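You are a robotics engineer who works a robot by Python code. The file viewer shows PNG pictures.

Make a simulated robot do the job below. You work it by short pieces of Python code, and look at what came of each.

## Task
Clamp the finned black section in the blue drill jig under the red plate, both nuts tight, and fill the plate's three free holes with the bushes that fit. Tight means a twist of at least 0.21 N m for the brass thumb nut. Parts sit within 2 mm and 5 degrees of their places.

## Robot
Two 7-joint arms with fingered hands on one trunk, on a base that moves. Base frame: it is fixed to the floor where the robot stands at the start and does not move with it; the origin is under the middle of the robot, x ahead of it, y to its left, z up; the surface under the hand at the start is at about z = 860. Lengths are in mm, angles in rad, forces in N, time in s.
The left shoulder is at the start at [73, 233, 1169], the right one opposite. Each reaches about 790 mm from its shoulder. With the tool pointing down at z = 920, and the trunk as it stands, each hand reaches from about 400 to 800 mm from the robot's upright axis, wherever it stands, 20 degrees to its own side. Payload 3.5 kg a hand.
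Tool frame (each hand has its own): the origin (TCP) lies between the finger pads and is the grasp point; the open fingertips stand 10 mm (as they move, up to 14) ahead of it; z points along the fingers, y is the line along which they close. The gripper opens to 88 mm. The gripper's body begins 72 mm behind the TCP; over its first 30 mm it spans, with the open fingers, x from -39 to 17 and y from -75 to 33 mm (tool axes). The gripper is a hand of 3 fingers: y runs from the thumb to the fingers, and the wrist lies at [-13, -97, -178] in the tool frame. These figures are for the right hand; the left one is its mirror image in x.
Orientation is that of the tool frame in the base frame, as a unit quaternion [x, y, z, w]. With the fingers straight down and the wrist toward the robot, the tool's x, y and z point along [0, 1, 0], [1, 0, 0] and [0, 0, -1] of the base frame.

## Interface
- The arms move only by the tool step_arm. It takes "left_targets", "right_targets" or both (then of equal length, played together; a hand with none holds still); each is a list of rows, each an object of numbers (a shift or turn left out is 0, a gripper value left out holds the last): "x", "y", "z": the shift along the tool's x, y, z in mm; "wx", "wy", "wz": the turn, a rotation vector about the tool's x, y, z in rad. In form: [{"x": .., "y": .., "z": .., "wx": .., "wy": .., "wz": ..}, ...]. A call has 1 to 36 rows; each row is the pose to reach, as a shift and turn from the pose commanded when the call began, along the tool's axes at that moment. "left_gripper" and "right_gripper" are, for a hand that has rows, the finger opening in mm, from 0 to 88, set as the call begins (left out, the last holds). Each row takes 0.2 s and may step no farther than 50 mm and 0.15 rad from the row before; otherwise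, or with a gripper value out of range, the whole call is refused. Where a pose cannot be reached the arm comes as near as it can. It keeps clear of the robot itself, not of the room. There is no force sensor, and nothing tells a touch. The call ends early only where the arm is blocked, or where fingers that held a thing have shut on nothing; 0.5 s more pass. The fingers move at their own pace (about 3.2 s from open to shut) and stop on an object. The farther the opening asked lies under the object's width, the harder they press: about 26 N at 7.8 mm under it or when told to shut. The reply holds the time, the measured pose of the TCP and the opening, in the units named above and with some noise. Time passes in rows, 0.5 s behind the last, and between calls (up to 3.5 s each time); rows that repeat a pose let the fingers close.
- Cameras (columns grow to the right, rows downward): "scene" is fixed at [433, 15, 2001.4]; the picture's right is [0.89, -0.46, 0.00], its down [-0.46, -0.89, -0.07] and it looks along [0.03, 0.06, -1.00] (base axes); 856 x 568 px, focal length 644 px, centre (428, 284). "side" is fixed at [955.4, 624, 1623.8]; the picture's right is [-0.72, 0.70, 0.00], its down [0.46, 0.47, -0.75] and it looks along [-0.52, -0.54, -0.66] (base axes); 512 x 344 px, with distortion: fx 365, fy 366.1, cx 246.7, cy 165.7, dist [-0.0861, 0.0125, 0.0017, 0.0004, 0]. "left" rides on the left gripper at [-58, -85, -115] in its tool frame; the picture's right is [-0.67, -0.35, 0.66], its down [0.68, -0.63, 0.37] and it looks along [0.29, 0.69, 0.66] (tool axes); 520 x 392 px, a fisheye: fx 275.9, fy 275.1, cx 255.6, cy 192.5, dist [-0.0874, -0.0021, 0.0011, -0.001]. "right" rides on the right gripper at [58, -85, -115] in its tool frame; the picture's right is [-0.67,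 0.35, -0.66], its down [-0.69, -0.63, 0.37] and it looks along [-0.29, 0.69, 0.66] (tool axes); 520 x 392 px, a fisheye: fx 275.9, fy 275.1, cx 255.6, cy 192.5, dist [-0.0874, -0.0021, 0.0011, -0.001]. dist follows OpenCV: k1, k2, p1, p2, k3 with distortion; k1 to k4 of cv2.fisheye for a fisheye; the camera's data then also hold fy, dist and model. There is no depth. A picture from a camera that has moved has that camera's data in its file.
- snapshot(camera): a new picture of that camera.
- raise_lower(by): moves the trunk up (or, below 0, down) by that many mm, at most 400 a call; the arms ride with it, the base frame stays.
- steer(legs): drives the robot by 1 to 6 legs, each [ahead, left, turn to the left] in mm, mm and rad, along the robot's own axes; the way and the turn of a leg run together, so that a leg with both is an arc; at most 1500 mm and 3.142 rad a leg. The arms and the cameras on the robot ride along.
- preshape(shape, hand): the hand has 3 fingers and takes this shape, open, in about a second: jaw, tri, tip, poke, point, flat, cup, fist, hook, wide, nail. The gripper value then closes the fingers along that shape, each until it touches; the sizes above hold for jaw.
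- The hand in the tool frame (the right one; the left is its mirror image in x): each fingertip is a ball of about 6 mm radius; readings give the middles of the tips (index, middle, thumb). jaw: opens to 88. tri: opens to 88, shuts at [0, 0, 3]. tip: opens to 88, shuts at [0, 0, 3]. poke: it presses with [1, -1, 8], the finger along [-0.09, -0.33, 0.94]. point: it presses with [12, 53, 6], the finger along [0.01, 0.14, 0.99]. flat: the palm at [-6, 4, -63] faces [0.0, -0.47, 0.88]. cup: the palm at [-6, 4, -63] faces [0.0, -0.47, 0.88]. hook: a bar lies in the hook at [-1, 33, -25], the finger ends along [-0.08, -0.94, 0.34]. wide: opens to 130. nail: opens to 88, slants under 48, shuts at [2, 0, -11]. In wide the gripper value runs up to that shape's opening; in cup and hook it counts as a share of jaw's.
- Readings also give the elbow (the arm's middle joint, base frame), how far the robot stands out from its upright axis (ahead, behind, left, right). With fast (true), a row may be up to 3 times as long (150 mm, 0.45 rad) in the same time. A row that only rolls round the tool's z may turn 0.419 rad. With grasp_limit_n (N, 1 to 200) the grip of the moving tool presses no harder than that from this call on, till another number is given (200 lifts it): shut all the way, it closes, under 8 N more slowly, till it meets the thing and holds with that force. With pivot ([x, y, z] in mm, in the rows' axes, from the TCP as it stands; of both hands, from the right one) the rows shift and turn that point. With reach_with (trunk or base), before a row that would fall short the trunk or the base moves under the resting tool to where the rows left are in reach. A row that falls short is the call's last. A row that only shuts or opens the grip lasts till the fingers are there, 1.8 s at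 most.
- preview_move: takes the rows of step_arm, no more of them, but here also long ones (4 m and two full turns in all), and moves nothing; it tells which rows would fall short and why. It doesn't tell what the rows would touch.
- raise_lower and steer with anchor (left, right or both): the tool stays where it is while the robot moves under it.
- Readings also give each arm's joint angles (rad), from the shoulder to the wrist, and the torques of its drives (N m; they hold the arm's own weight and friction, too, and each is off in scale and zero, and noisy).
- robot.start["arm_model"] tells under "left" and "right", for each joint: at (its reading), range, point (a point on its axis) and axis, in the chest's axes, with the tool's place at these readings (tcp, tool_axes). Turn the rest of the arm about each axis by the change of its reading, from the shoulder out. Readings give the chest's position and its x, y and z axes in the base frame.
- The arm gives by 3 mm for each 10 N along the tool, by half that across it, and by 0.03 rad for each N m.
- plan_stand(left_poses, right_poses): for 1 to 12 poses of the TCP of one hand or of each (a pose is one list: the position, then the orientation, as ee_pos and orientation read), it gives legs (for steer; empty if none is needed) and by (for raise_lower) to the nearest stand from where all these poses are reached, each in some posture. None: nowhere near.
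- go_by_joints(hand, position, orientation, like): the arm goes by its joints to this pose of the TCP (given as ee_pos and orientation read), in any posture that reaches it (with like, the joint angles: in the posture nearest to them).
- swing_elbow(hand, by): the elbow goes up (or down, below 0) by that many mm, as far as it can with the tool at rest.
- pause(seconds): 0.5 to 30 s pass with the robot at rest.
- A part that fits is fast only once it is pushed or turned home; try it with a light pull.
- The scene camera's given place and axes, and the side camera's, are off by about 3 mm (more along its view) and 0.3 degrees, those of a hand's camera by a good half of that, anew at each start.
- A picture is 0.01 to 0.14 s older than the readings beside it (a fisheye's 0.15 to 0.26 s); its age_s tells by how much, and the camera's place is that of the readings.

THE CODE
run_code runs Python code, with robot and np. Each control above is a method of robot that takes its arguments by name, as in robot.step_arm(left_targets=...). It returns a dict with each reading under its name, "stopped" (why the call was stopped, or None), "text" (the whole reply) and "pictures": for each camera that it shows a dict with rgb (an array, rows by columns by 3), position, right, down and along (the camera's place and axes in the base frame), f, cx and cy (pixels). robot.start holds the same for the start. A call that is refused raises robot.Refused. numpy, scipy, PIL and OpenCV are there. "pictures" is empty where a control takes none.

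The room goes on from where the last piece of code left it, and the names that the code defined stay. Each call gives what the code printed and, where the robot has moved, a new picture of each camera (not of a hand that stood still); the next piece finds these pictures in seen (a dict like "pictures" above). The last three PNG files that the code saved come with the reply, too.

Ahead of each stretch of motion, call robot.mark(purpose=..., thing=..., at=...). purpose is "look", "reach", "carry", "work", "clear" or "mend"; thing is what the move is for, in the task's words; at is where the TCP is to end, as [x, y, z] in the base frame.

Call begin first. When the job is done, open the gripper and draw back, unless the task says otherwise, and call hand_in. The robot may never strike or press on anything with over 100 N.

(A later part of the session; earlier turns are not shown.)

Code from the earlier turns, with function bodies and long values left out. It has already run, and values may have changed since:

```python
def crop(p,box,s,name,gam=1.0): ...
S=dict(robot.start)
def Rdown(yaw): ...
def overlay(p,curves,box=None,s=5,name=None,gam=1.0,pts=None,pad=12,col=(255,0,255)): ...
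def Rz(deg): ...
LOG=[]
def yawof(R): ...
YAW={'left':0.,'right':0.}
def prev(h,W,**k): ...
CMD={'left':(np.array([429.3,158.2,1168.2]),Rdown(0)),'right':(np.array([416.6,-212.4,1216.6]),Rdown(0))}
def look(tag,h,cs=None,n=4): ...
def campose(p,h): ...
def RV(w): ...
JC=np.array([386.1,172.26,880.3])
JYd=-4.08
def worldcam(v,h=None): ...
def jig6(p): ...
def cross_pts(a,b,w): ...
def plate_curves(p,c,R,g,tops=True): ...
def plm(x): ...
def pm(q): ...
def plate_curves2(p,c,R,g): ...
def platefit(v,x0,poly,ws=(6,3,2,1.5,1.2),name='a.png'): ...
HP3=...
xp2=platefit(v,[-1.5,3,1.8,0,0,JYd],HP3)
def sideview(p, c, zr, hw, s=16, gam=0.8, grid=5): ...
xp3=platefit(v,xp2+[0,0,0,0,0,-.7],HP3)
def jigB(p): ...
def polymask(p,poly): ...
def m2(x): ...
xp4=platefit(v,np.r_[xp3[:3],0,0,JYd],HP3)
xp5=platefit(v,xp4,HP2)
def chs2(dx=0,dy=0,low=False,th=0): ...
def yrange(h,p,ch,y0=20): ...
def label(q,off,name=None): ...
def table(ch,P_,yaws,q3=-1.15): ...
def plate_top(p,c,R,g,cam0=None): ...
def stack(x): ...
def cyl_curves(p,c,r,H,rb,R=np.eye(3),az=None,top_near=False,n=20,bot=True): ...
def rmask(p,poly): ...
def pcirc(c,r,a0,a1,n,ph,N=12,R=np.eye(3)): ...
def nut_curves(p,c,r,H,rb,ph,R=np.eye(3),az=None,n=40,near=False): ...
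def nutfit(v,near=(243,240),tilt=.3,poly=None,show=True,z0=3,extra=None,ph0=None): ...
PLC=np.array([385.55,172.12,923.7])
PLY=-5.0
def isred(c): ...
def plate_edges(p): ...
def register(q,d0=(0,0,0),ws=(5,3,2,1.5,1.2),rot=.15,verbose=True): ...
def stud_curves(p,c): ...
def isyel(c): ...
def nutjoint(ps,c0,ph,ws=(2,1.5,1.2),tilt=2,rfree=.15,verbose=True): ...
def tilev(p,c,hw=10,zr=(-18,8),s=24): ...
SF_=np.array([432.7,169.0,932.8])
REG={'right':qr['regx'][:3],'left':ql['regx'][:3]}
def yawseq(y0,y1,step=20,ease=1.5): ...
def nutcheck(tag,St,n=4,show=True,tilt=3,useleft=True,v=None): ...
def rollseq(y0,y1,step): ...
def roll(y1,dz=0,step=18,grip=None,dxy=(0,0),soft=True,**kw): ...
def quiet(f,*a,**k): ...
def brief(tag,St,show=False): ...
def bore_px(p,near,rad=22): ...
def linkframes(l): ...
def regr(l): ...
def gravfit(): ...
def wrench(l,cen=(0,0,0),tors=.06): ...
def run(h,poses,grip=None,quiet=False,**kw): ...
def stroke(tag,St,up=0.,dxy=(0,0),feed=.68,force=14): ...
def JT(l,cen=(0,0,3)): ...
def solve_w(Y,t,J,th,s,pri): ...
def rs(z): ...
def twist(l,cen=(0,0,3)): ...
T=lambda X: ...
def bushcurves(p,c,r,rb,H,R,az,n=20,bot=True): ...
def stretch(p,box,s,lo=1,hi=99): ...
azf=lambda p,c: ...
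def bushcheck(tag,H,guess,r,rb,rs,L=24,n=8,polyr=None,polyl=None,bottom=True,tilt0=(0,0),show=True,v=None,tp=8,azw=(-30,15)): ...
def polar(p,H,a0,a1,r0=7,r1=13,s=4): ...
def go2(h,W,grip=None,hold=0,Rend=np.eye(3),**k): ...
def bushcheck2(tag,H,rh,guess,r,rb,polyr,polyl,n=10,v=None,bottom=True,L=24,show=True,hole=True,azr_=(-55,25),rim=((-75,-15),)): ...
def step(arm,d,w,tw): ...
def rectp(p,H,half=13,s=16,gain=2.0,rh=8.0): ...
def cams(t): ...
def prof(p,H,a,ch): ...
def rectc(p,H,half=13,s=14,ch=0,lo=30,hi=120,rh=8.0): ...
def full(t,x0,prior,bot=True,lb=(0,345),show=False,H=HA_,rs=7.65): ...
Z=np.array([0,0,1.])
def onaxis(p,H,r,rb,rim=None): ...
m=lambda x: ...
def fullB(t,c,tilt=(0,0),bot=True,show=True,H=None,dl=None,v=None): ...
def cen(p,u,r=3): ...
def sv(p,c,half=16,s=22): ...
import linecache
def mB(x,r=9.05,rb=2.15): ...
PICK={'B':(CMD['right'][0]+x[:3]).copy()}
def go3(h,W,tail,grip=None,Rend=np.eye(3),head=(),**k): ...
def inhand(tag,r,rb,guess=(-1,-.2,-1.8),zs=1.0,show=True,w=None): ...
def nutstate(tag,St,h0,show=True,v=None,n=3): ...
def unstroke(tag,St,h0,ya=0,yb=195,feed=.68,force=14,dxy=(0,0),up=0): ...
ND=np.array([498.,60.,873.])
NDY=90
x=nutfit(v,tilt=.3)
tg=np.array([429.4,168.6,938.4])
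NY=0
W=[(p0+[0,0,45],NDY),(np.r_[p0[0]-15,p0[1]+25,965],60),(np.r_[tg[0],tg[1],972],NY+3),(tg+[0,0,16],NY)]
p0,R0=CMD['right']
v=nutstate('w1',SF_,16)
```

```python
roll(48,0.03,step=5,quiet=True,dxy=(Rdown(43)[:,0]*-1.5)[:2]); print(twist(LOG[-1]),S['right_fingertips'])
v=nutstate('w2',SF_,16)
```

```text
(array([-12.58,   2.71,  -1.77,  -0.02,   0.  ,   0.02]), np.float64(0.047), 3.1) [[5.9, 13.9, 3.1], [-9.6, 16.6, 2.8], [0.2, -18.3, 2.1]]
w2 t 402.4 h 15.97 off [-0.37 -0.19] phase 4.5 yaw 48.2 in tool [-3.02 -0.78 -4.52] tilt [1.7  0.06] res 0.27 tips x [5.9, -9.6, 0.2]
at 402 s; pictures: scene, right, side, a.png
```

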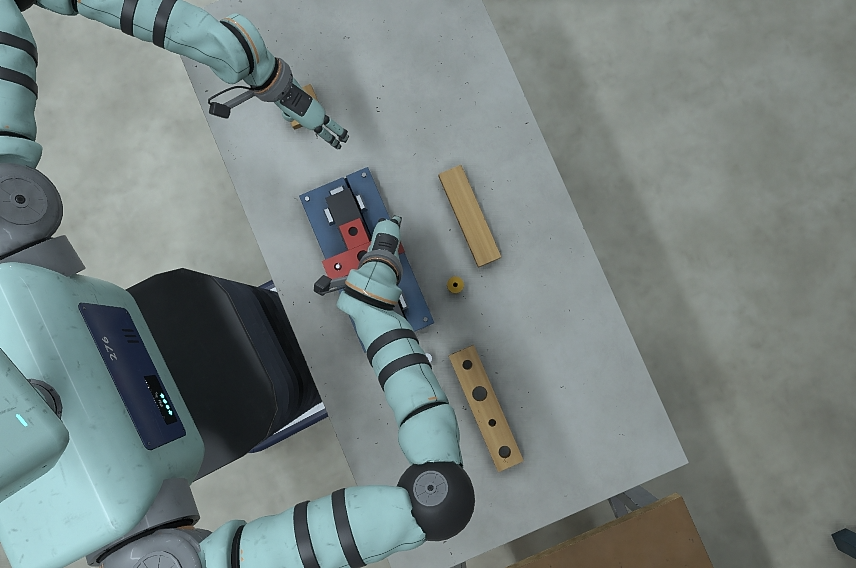

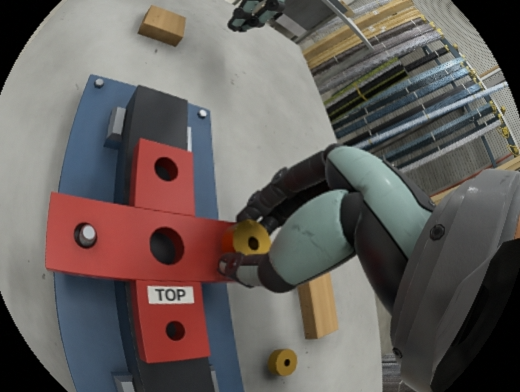

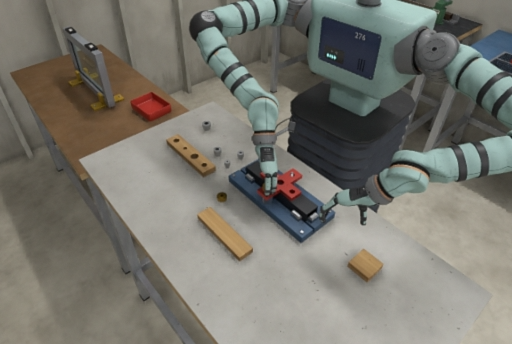

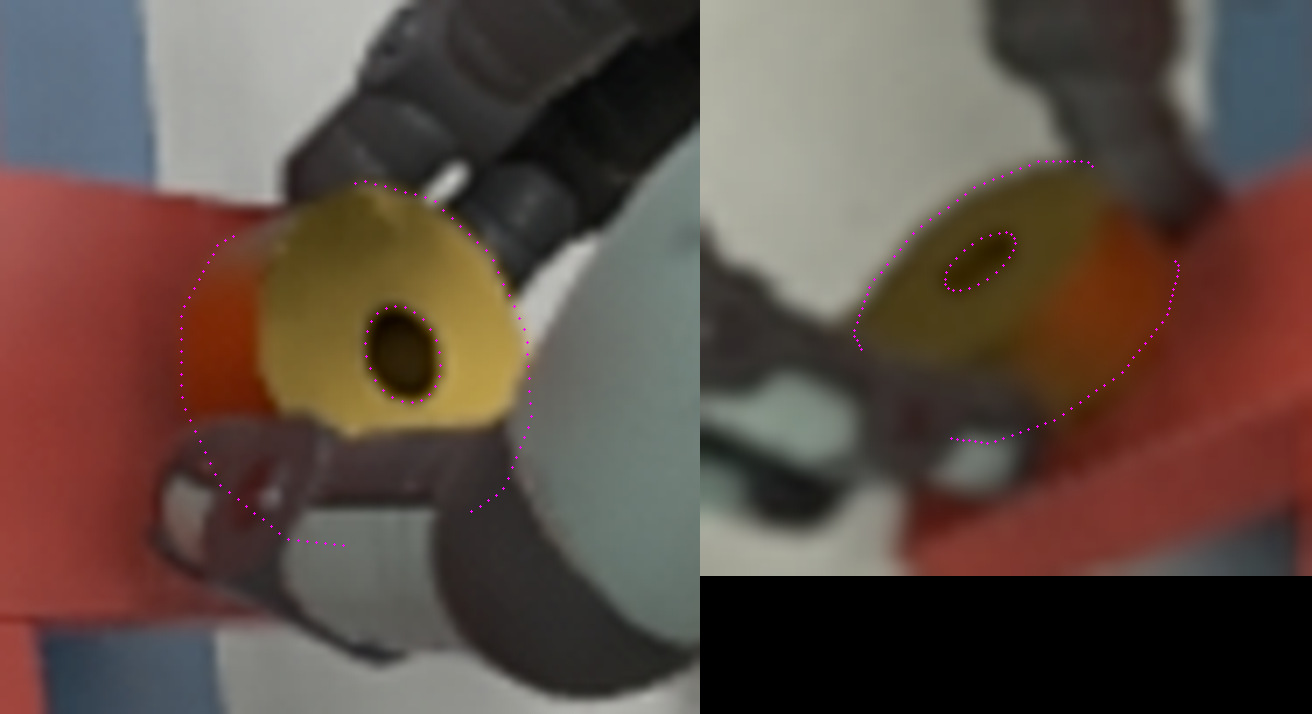

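```python
AXF=np.array([429.2,168.4,CMD['right'][0][2]]); NT=np.array([-2.2,-0.4,0])
ps=[(AXF-Rdown(48+137*u)@NT+0.48*u*Z,Rdown(48+137*u)) for u in yawseq(48,185,8,1.5)]
ps=[(AXF+np.array([-.6,.8,0])*(1-u)+0.48*u*Z,Rdown(48+137*u)) for u in yawseq(48,185,22,2)]
try: run('right',ps,quiet=True)
except robot.Refused as e: print(e); raise
print(twist(LOG[-1])[0],S['right_fingertips'],YAW)
h=15.8
for i in range(4): v=unstroke('uf%d'%i,SF_,h+.69,ya=-15,yb=185,feed=.69); h=v['hax']
```

```text
[-8.99 -5.55 -0.23  0.    0.01  0.04] [[4.6, 16.8, 3.1], [-10.0, 16.8, 3.7], [5.1, -15.6, 2.0]] {'left': -55, 'right': np.float64(184.99999999999997)}
uf0 t 410.3 h 15.95 off [-0.11 -0.43] phase 16.1 yaw -15.1 in tool [-0.34  1.1  -3.93] tilt [ 1.19 -1.07] res 0.27 tips x [4.6, -10.2, -0.7]
   end: tips [[4.8, 16.4, 3.6], [-8.7, 16.4, 4.1], [1.6, -17.9, 2.5]] [-8.19 -2.59 -1.87  0.01  0.02 -0.  ] q [2.672, -2.337, -1.489]
uf1 t 419.2 h 16.68 off [ 0.03 -0.32] phase 28.4 yaw -12.2 in tool [-0.26  0.67 -3.35] tilt [ 0.97 -1.  ] res 0.23 tips x [5.0, -8.6, 0.9]
   end: tips [[5.3, 17.4, 4.7], [-9.3, 14.8, 3.2], [0.5, -18.6, 1.8]] [-2.05 -3.12 -0.86 -0.   -0.01 -0.05] q [2.707, -2.33, -1.497]
uf2 t 428.4 h 17.46 off [-0.13 -0.19] phase 17.2 yaw -15.0 in tool [ 0.16  0.31 -4.08] tilt [ 0.88 -0.78] res 0.23 tips x [5.2, -8.7, -0.2]
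   end: tips [[5.7, 17.7, 3.2], [-9.9, 16.0, 4.5], [2.6, -17.0, 1.9]] [-6.88 -3.17  0.28  0.01  0.02 -0.01] q [2.691, -2.339, -1.496]
uf3 t 438.1 h 17.91 off [ 0.01 -0.45] phase 4.2 yaw -14.6 in tool [-0.88  0.   -3.22] tilt [ 0.92 -0.64] res 0.24 tips x [4.7, -9.8, 0.3]
   end: tips [[6.3, 17.1, 2.7], [-8.8, 17.0, 3.9], [2.1, -15.8, 2.7]] [-7.92 -2.91 -0.52  0.01  0.02  0.01] q [2.686, -2.349, -1.478]
at 442 s; pictures: scene, right, side, a.png
```

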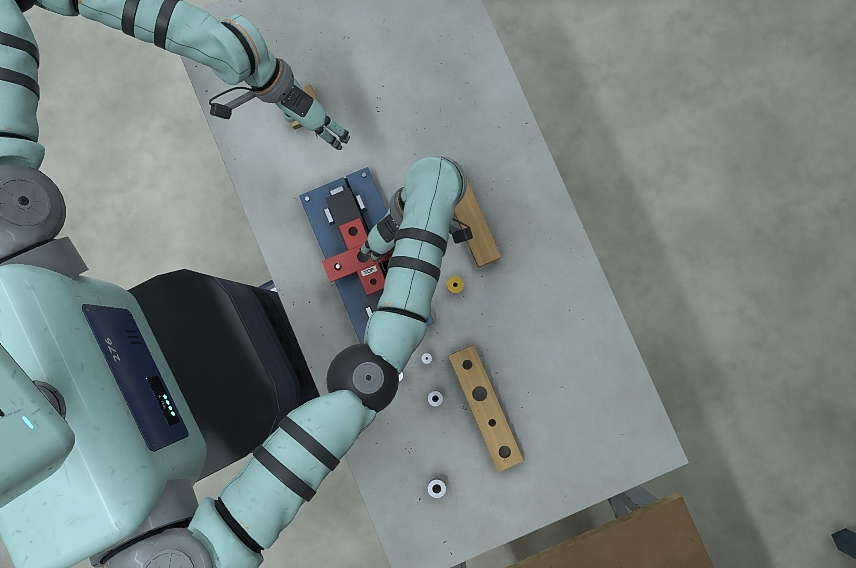

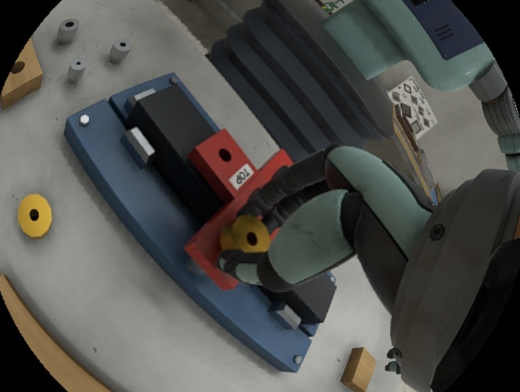

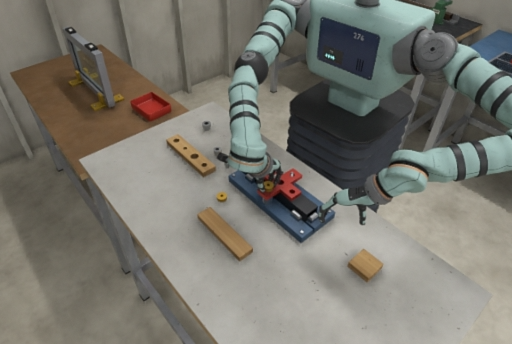

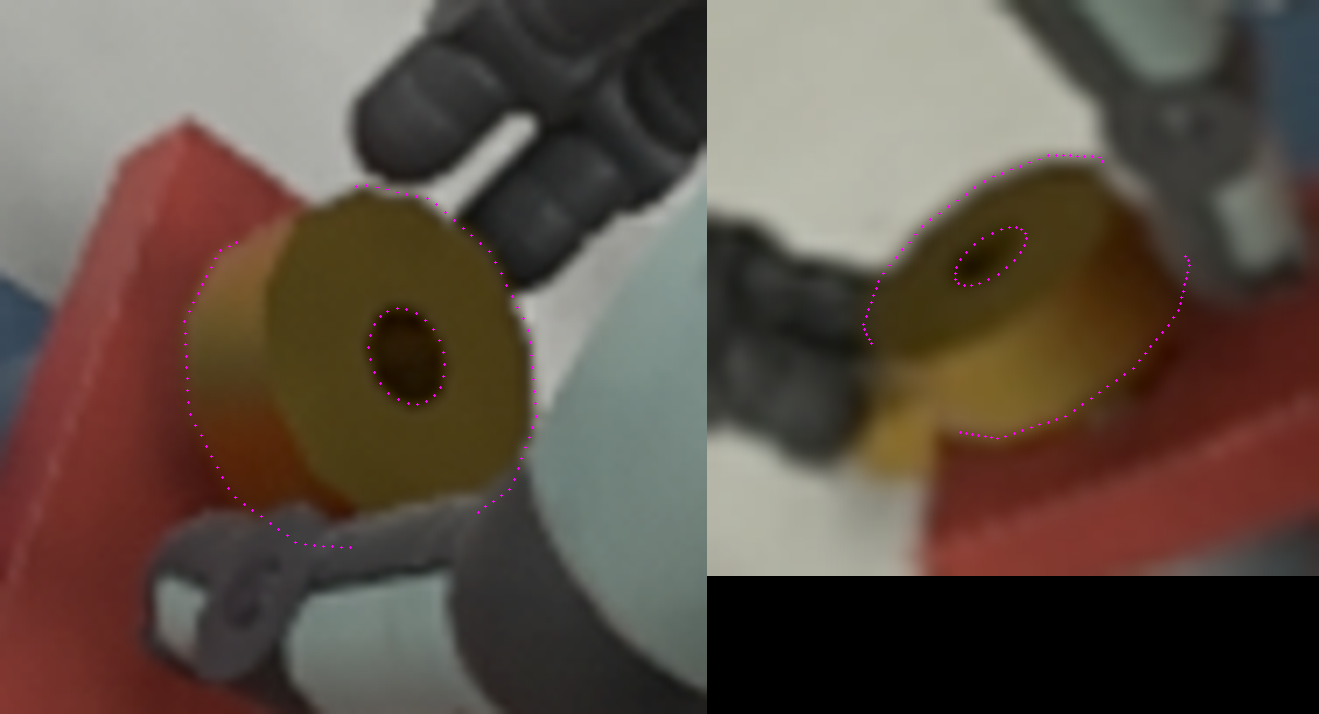

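```python
def unstroke2(tag,St,h0,back,fwd,feed=.69):
    run('right',[CMD['right']],grip=37,quiet=True)
    roll(-15,0,step=22,quiet=True,dxy=back)
    v=nutstate(tag,St,h0,True)
    assert np.abs(v['nt'][:2]).max()<2.8 and -6<v['nt'][2]<-1
    run('right',[CMD['right']],grip=0,quiet=True,grasp_limit_n=12)
    roll(185,feed,step=21,quiet=True,soft=False,dxy=fwd)
    print('   end: tips',S['right_fingertips'],twist(LOG[-1])[0],'q',S['right_joint angles'][4:])
    return v
d_=np.array([-.5,-1.6])
v=unstroke2('uf4',SF_,18.6,(0,0),d_); v=unstroke2('uf5',SF_,19.3,-d_,d_); v=unstroke2('uf6',SF_,20,-d_,d_,feed=.9)
p0,R0=CMD['right']; run('right',[(p0+1.2*Z,R0),(p0+2.2*Z,R0),(p0+2.2*Z,R0)]); print(twist(LOG[-1]))
v=nutstate('uf7',SF_,22)
```

```text
uf4 t 447.1 h 18.70 off [-0.16 -0.27] phase 15.3 yaw -14.7 in tool [ 0.28  0.46 -3.67] tilt [ 0.69 -1.16] res 0.23 tips x [4.6, -9.3, 0.2]
   end: tips [[4.3, 16.3, 4.1], [-10.1, 14.2, 3.3], [1.0, -17.5, 2.7]] [ 0.99  1.58 -1.19  0.    0.    0.01] q [2.705, -2.313, -1.484]
uf5 t 456.1 h 19.35 off [-0.09 -0.31] phase 4.0 yaw -15.1 in tool [-0.5   1.18 -3.88] tilt [ 0.54 -1.19] res 0.25 tips x [4.7, -9.3, -0.4]
   end: tips [[5.3, 15.8, 4.4], [-9.4, 16.2, 2.6], [-0.4, -16.8, 2.3]] [-2.67  0.19 -2.3   0.01  0.02 -0.06] q [2.691, -2.327, -1.473]
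uf6 t 465.0 h 20.08 off [-0.03 -0.28] phase 24.0 yaw -15.0 in tool [ 0.   0.4 -3.8] tilt [ 0.62 -0.63] res 0.26 tips x [4.9, -8.7, 0.0]
   end: tips [[5.9, 16.8, 3.1], [-9.1, 16.9, 3.5], [0.5, -17.6, 2.0]] [-1.2   0.72 -1.78  0.01  0.02 -0.06] q [2.71, -2.306, -1.489]
t=470.5 right pos [428.8 170.1 946.2] yaw -175.1 err [0.1 3.3 0.4] rot [ 0.09 -0.24 -0.06] open 22.0 stopped None
   q [ 1.44  0.02 -1.31  0.63  2.72 -2.31 -1.48] tq [19.9   3.89  2.47  1.68  0.56  0.16  0.03] tips [[5.9, 16.8, 3.1], [-8.8, 15.9, 2.4], [0.6, -17.9, 1.9]]
(array([-1.32,  0.04, -2.18,  0.  , -0.  , -0.06]), np.float64(0.039), 2.2)
uf7 t 470.5 h 23.02 off [-0.61  1.24] phase 17.5 yaw -175.2 in tool [-0.31  0.44 -3.58] tilt [-1.93  0.35] res 0.29 tips x [5.9, -8.8, 0.6]
at 471 s; pictures: scene, right, side, a.png
```

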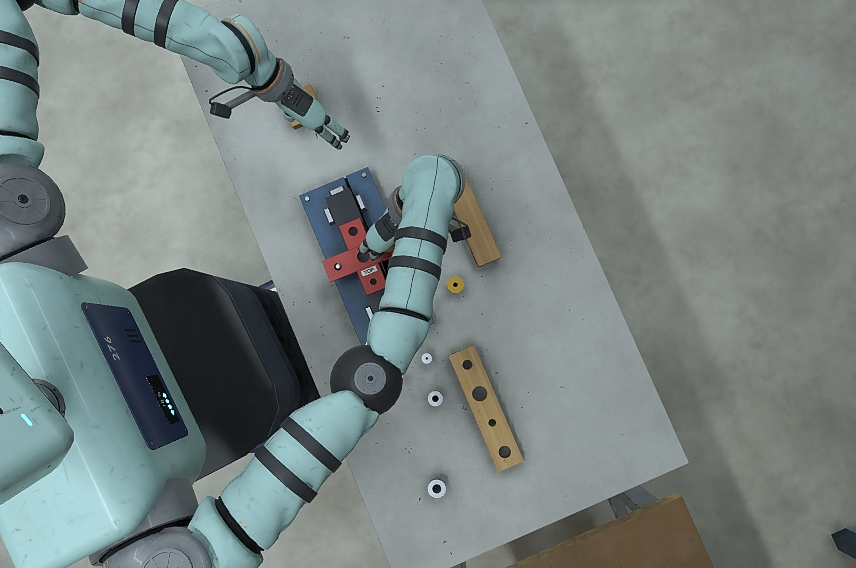

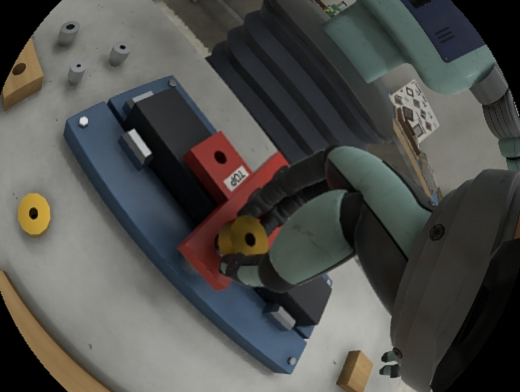

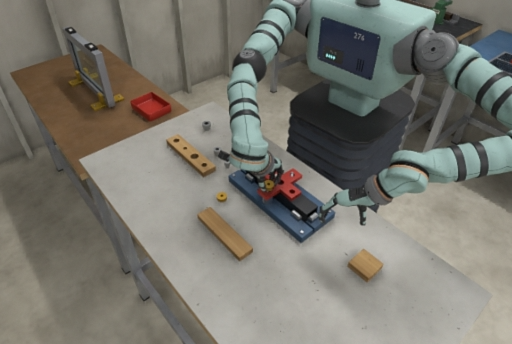

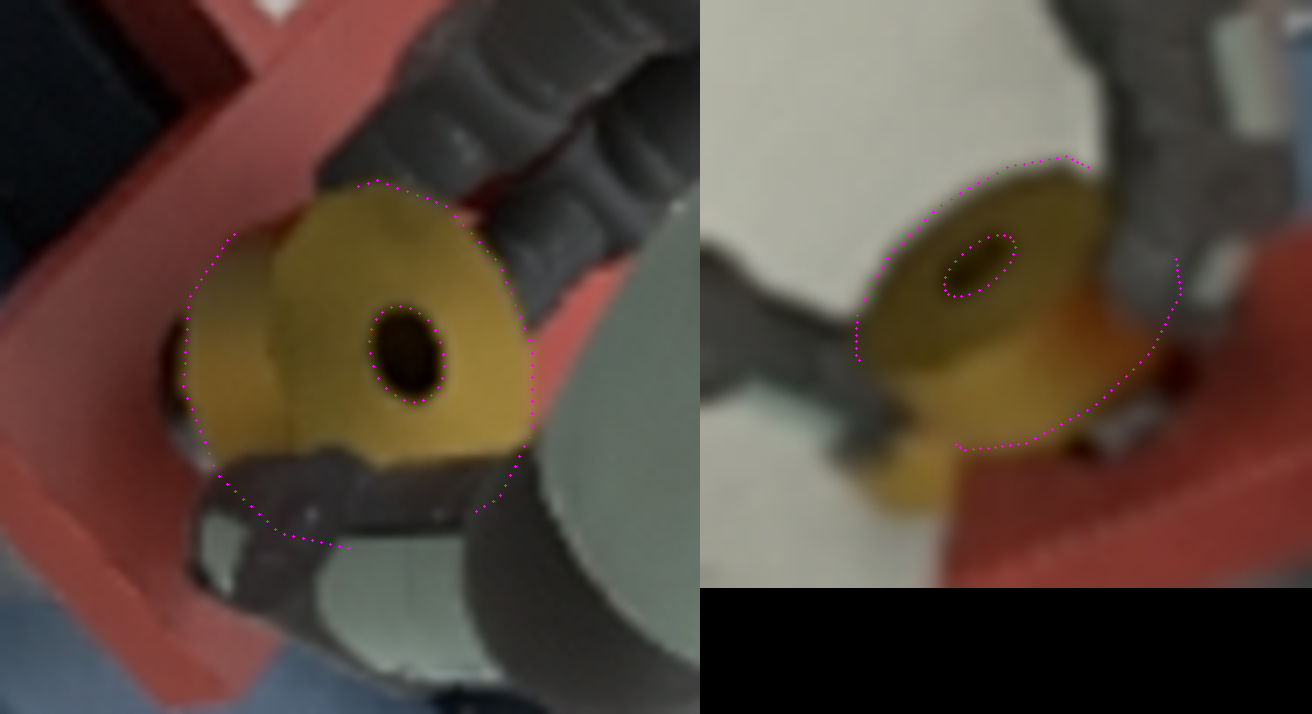

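```python
NUTCMD=CMD['right'][0].copy()
print(CMD['left'],YAW,S['left_ee_pos'],S['left_joint angles'],S['left_opening'])
print(JC,JYd,PLC,PLY,xp2,xp3,xp4,xp5)
G=np.array([383.5,172.3,921.])
for y0 in (39,-51):
    print(y0); prev('left',[(G+[5,20,60],y0),(G,y0),(G+[0,0,30],y0),(G+[0,0,30],y0-90),(G,y0-90)],wmax=8,rad=2)
prev('right',[(NUTCMD+[0,0,30],185),((440,-30,985),150)])
```

```text
(array([410., 391., 970.]), array([[ 0.82,  0.57,  0.  ],
       [ 0.57, -0.82,  0.  ],
       [ 0.  ,  0.  , -1.  ]])) {'left': -55, 'right': np.float64(185.0)} [408.5, 386.1, 971.6] [0.775, 1.464, -1.011, 2.059, 1.763, -0.761, -0.061] 77.8
[386.1  172.26 880.3 ] -4.08 [385.55 172.12 923.7 ] -5.0 [-0.08  1.29  1.95  0.02  0.21 -3.34] [-0.03  0.76  2.07  1.65 -1.81 -4.66] [-0.05  0.8   2.33 -0.03  0.15 -4.36] [ 0.38  1.06  4.92 -0.1   0.21 -5.23]
39
28 rows: left hand would fall short: row 12, 13, 14, 15, 16, 17 (row 12: joint 7 at its end (1 is at the shoulder); short by 16.0 mm and 0.122 rad; another posture of the arm reaches the last pose; with reach_with the robot looks for a place from which the rows are in reach)
-51
22 rows: left hand would fall short: row 19, 20, 21, 22 (row 19: the arm would meet the other arm; short by 0.0 mm and 0.14 rad; the last pose is in reach with the trunk moved by -50.0 mm; with reach_with the robot looks for a place from which the rows are in reach)
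8 rows: every row is in reach
at 471 s; pictures: scene, side
```

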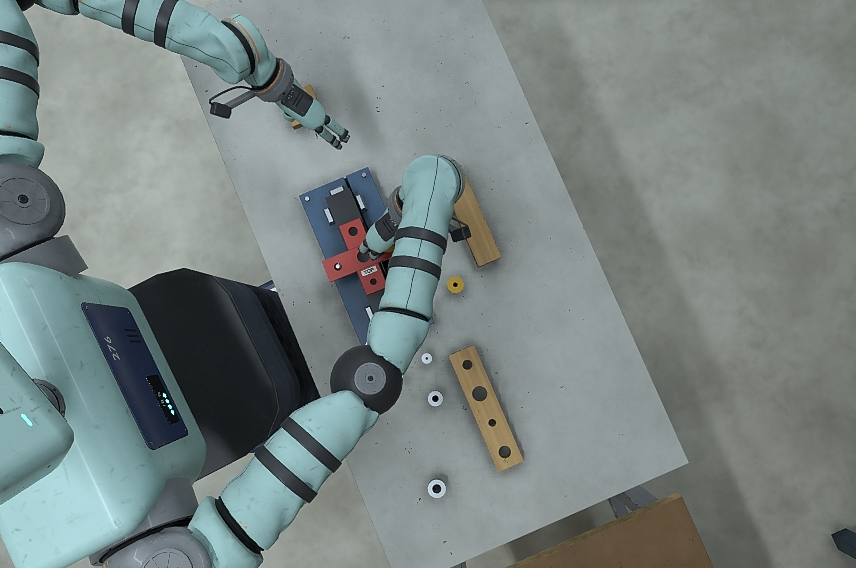

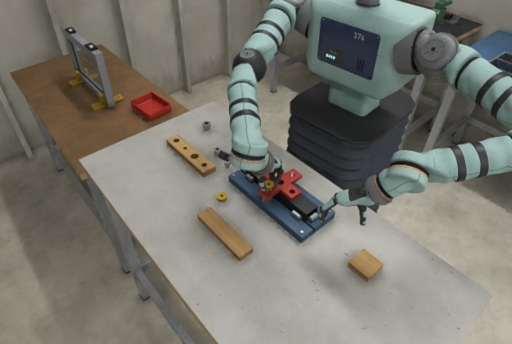

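```python
RW=np.array([440.,-30,985])
robot.mark(purpose='mend',thing='hold the far brass thumb nut aside',at=RW.tolist())
go3('right',[(NUTCMD+[0,-1,35],185),(RW,150)],[],head=[(0.3,-.7,2),(0.3,-.8,7)],ease=1.5,rad=18)
PY=-51.8; G=np.array([383.5,175.0,921.5])
prev('left',[(G+[0,0,42],PY),(G,PY),(G+[0,0,30],PY),(G+[0,0,30],PY-89.3),(G,PY-89.3)],wmax=8,rad=2)
robot.mark(purpose='mend',thing='grip the red plate to turn it',at=G.tolist())
go3('left',[(G+[0,6,50],PY),(G+[0,0,32],PY)],[0*Z],grip=80,rad=12)
v=look('q1','left',['left','right'],6)
def lstate(v,ws=(9,6,4,2,1.5,1.2)):
    q0=worldcam(v,'left'); ql=register(q0,REG['left'],ws=ws); pt,Rt=campose(v['left'],'left'); D=RV(ql['regx'][3:]); tcp=ql['position']+D@(pt-q0['position'])
    print('tcp-PLC',tcp-PLC,'tcp-cmd',tcp-v['cmd'][0],'yaw',yawof(D@Rt)); v.update(ql=ql,tcp=tcp); return ql
ql=lstate(v); overlay(ql,[ql['regX']],s=4,name='a.png',gam=.8,pad=40)
```

```text
t=473.0 right pos [439.  -28.1 983.5] yaw 149.8 err [-1.   1.9 -1.5] rot [-0.04 -0.16 -0.16] open 21.8 stopped None
   q [ 1.22  0.8  -1.18  1.37  2.69 -2.01 -1.17] tq [19.92  6.22  3.96  0.85  0.58  0.05  0.16] tips [[5.9, 16.8, 3.1], [-8.8, 15.9, 2.4], [0.5, -18.0, 2.0]]
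22 rows: every row is in reach
t=475.2 left pos [382.2 170.1 953.9] yaw -51.9 err [-1.3 -4.9  0.4] rot [-0.11 -0.04 -0.13] open 80.5 stopped None
   q [ 0.96  0.84 -1.16  2.15  1.13 -1.23  0.97] tq [10.39  4.01  7.41  2.47 -0.08  0.32  0.05] tips [[-4.5, 45.7, 2.5], [9.0, 46.2, 4.0], [0.2, -46.3, 1.7]]
reg [ 3.61 -2.33 -4.11  0.16 -0.06  0.22] n 226 med 0.12
tcp-PLC [-0.45 -3.34 28.16] tcp-cmd [ 1.6  -6.22 -1.64] yaw -51.827810527287355
at 475 s; pictures: scene, right, left, side, a.png
```

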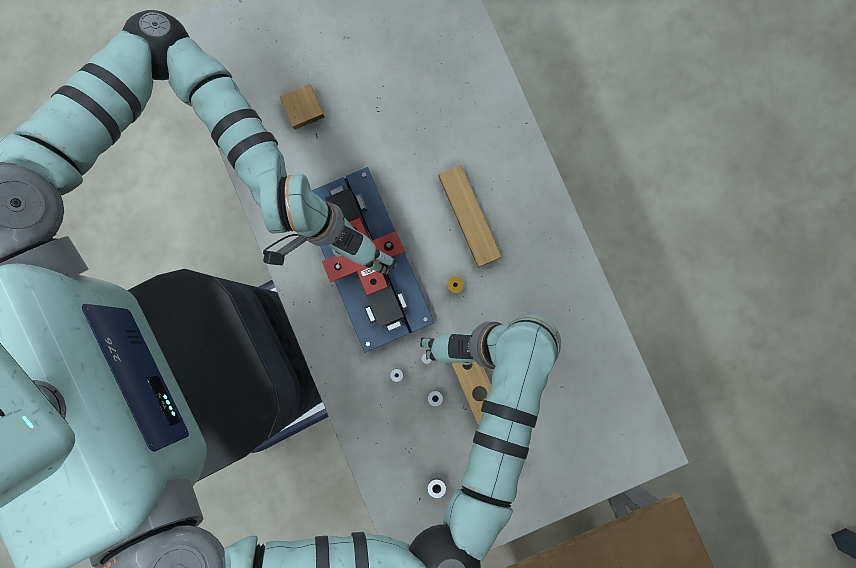

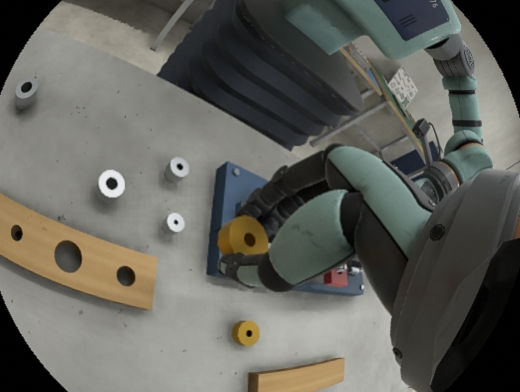

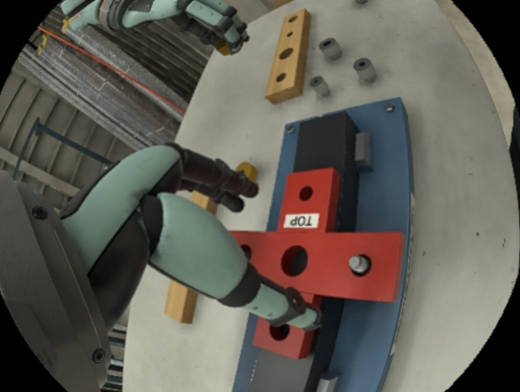

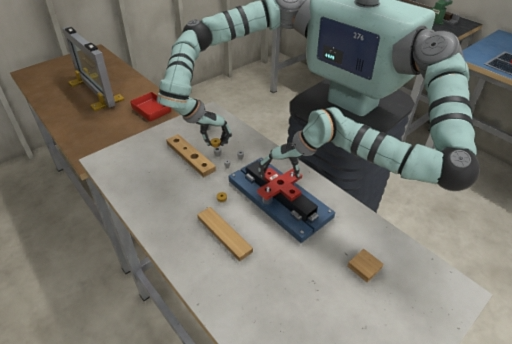

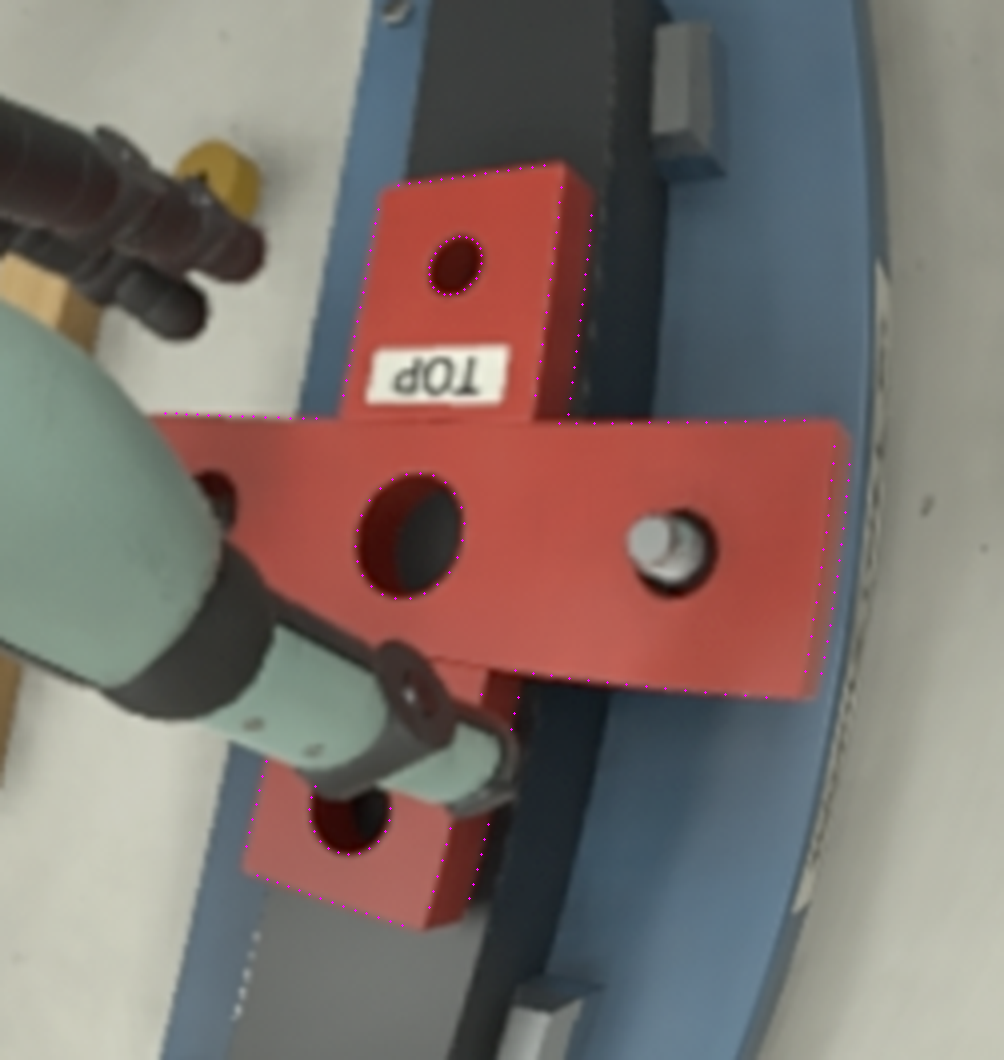

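```python
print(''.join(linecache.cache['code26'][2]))
p0,R0=CMD['left']; G=p0+[0.45,2.5,-30.0]
run('left',[(G+z*Z,R0) for z in (25,16,8,2.5,0)])
run('left',[CMD['left']],grip=0,grasp_limit_n=22)
v=look('q2','left',['left'],6)
xq2=platefit(v,xp3*[1,1,1,0,0,1],HP3); print(S['left_fingertips'])
```

```text
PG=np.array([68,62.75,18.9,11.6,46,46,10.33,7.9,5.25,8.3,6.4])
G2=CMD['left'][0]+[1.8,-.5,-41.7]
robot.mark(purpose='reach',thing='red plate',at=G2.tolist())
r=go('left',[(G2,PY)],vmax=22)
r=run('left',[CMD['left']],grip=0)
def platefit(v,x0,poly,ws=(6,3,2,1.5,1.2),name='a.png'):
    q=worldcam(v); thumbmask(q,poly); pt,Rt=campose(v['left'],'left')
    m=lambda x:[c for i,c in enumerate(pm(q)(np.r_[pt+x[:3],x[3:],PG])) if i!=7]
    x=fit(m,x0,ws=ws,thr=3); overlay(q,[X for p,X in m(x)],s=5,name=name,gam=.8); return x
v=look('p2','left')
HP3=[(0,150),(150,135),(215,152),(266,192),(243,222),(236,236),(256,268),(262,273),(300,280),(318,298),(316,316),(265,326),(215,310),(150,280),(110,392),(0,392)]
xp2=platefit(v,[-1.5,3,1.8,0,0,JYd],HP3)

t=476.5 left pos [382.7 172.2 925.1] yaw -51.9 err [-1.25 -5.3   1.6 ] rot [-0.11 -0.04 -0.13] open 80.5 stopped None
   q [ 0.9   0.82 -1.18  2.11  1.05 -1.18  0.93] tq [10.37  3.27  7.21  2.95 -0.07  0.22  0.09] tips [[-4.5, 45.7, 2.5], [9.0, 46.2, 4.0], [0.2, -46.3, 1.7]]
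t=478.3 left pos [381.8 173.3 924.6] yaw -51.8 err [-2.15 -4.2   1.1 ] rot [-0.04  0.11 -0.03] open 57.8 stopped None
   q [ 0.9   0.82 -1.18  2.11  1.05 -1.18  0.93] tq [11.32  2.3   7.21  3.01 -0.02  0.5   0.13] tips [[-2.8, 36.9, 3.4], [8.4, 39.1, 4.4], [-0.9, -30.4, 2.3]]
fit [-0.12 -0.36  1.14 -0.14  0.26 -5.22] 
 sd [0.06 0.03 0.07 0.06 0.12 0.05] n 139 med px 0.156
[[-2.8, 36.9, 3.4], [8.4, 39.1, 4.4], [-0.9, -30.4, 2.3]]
at 478 s; pictures: scene, left, side, a.png
```

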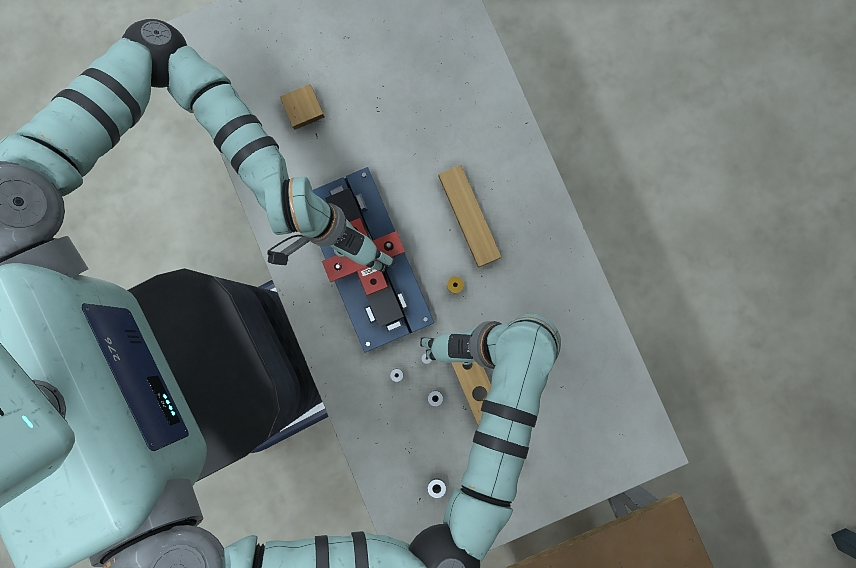

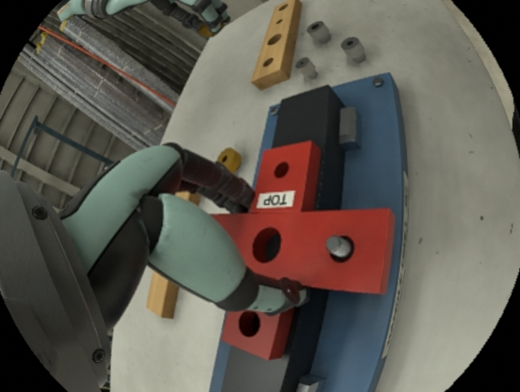

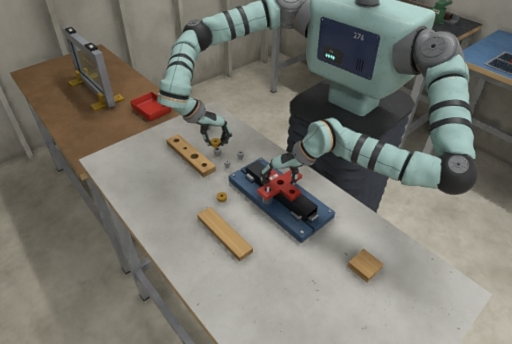

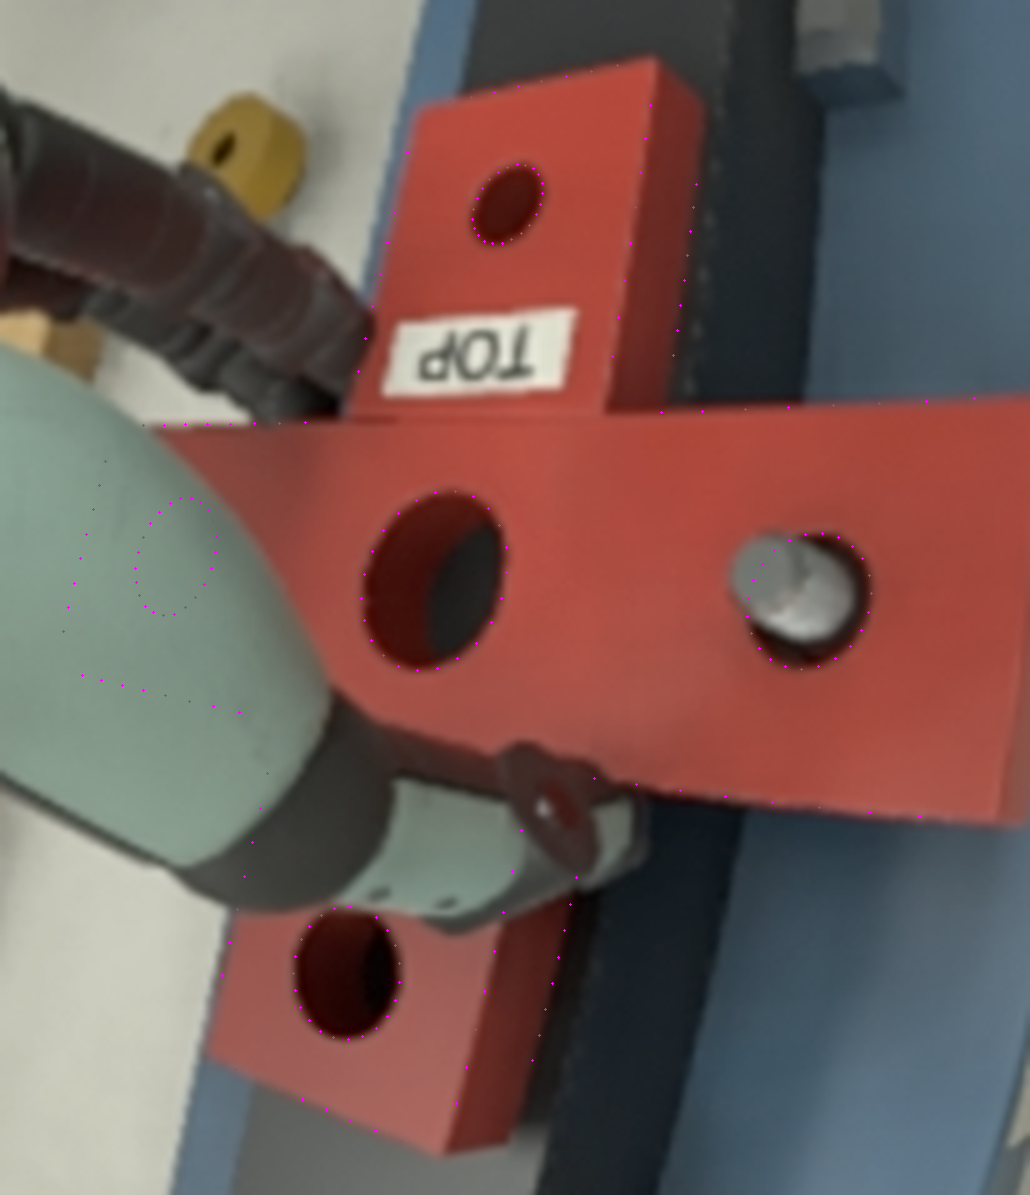

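```python
robot.mark(purpose='mend',thing='turn the red plate a quarter turn, stud holes over the studs',at=G.tolist())
p0=CMD['left'][0]; PY2=PY-88.9
W=[(p0+[0,0,35],PY),(p0+[0.8,0.2,35],PY2),(p0+[0.8,0.2,28],PY2)]
go3('left',W,[0*Z],head=[2*Z,6*Z,12*Z,19*Z,26*Z],wmax=7.8,vmax=20,rad=4,ease=2)
v=look('q3','left',['left','scene','side'],8)
xq3=platefit(v,np.r_[Rz(-88.9)@xq2[:3],0,0,-94.1],HP3,name='b.png')
crop(v['left'],(130,40,520,392),3.5,'a.png',.8)
```

```text
t=482.5 left pos [382.8 172.4 952.2] yaw -140.9 err [-1.95 -5.3   0.7 ] rot [ 0.05  0.1  -0.23] open 56.3 stopped None
   q [ 1.17  0.64 -1.2   1.56  2.4  -1.64 -0.94] tq [14.32  4.    8.3   2.34  0.59  0.38  0.14] tips [[-4.1, 36.9, 4.5], [8.2, 40.1, 4.0], [-0.8, -30.9, 3.2]]
fit [ -0.69   0.11   0.72  -0.86  -0.35 -95.25] 
 sd [0.03 0.06 0.07 0.12 0.06 0.05] n 147 med px 0.119
at 483 s; pictures: scene, left, side, b.png, a.png
```

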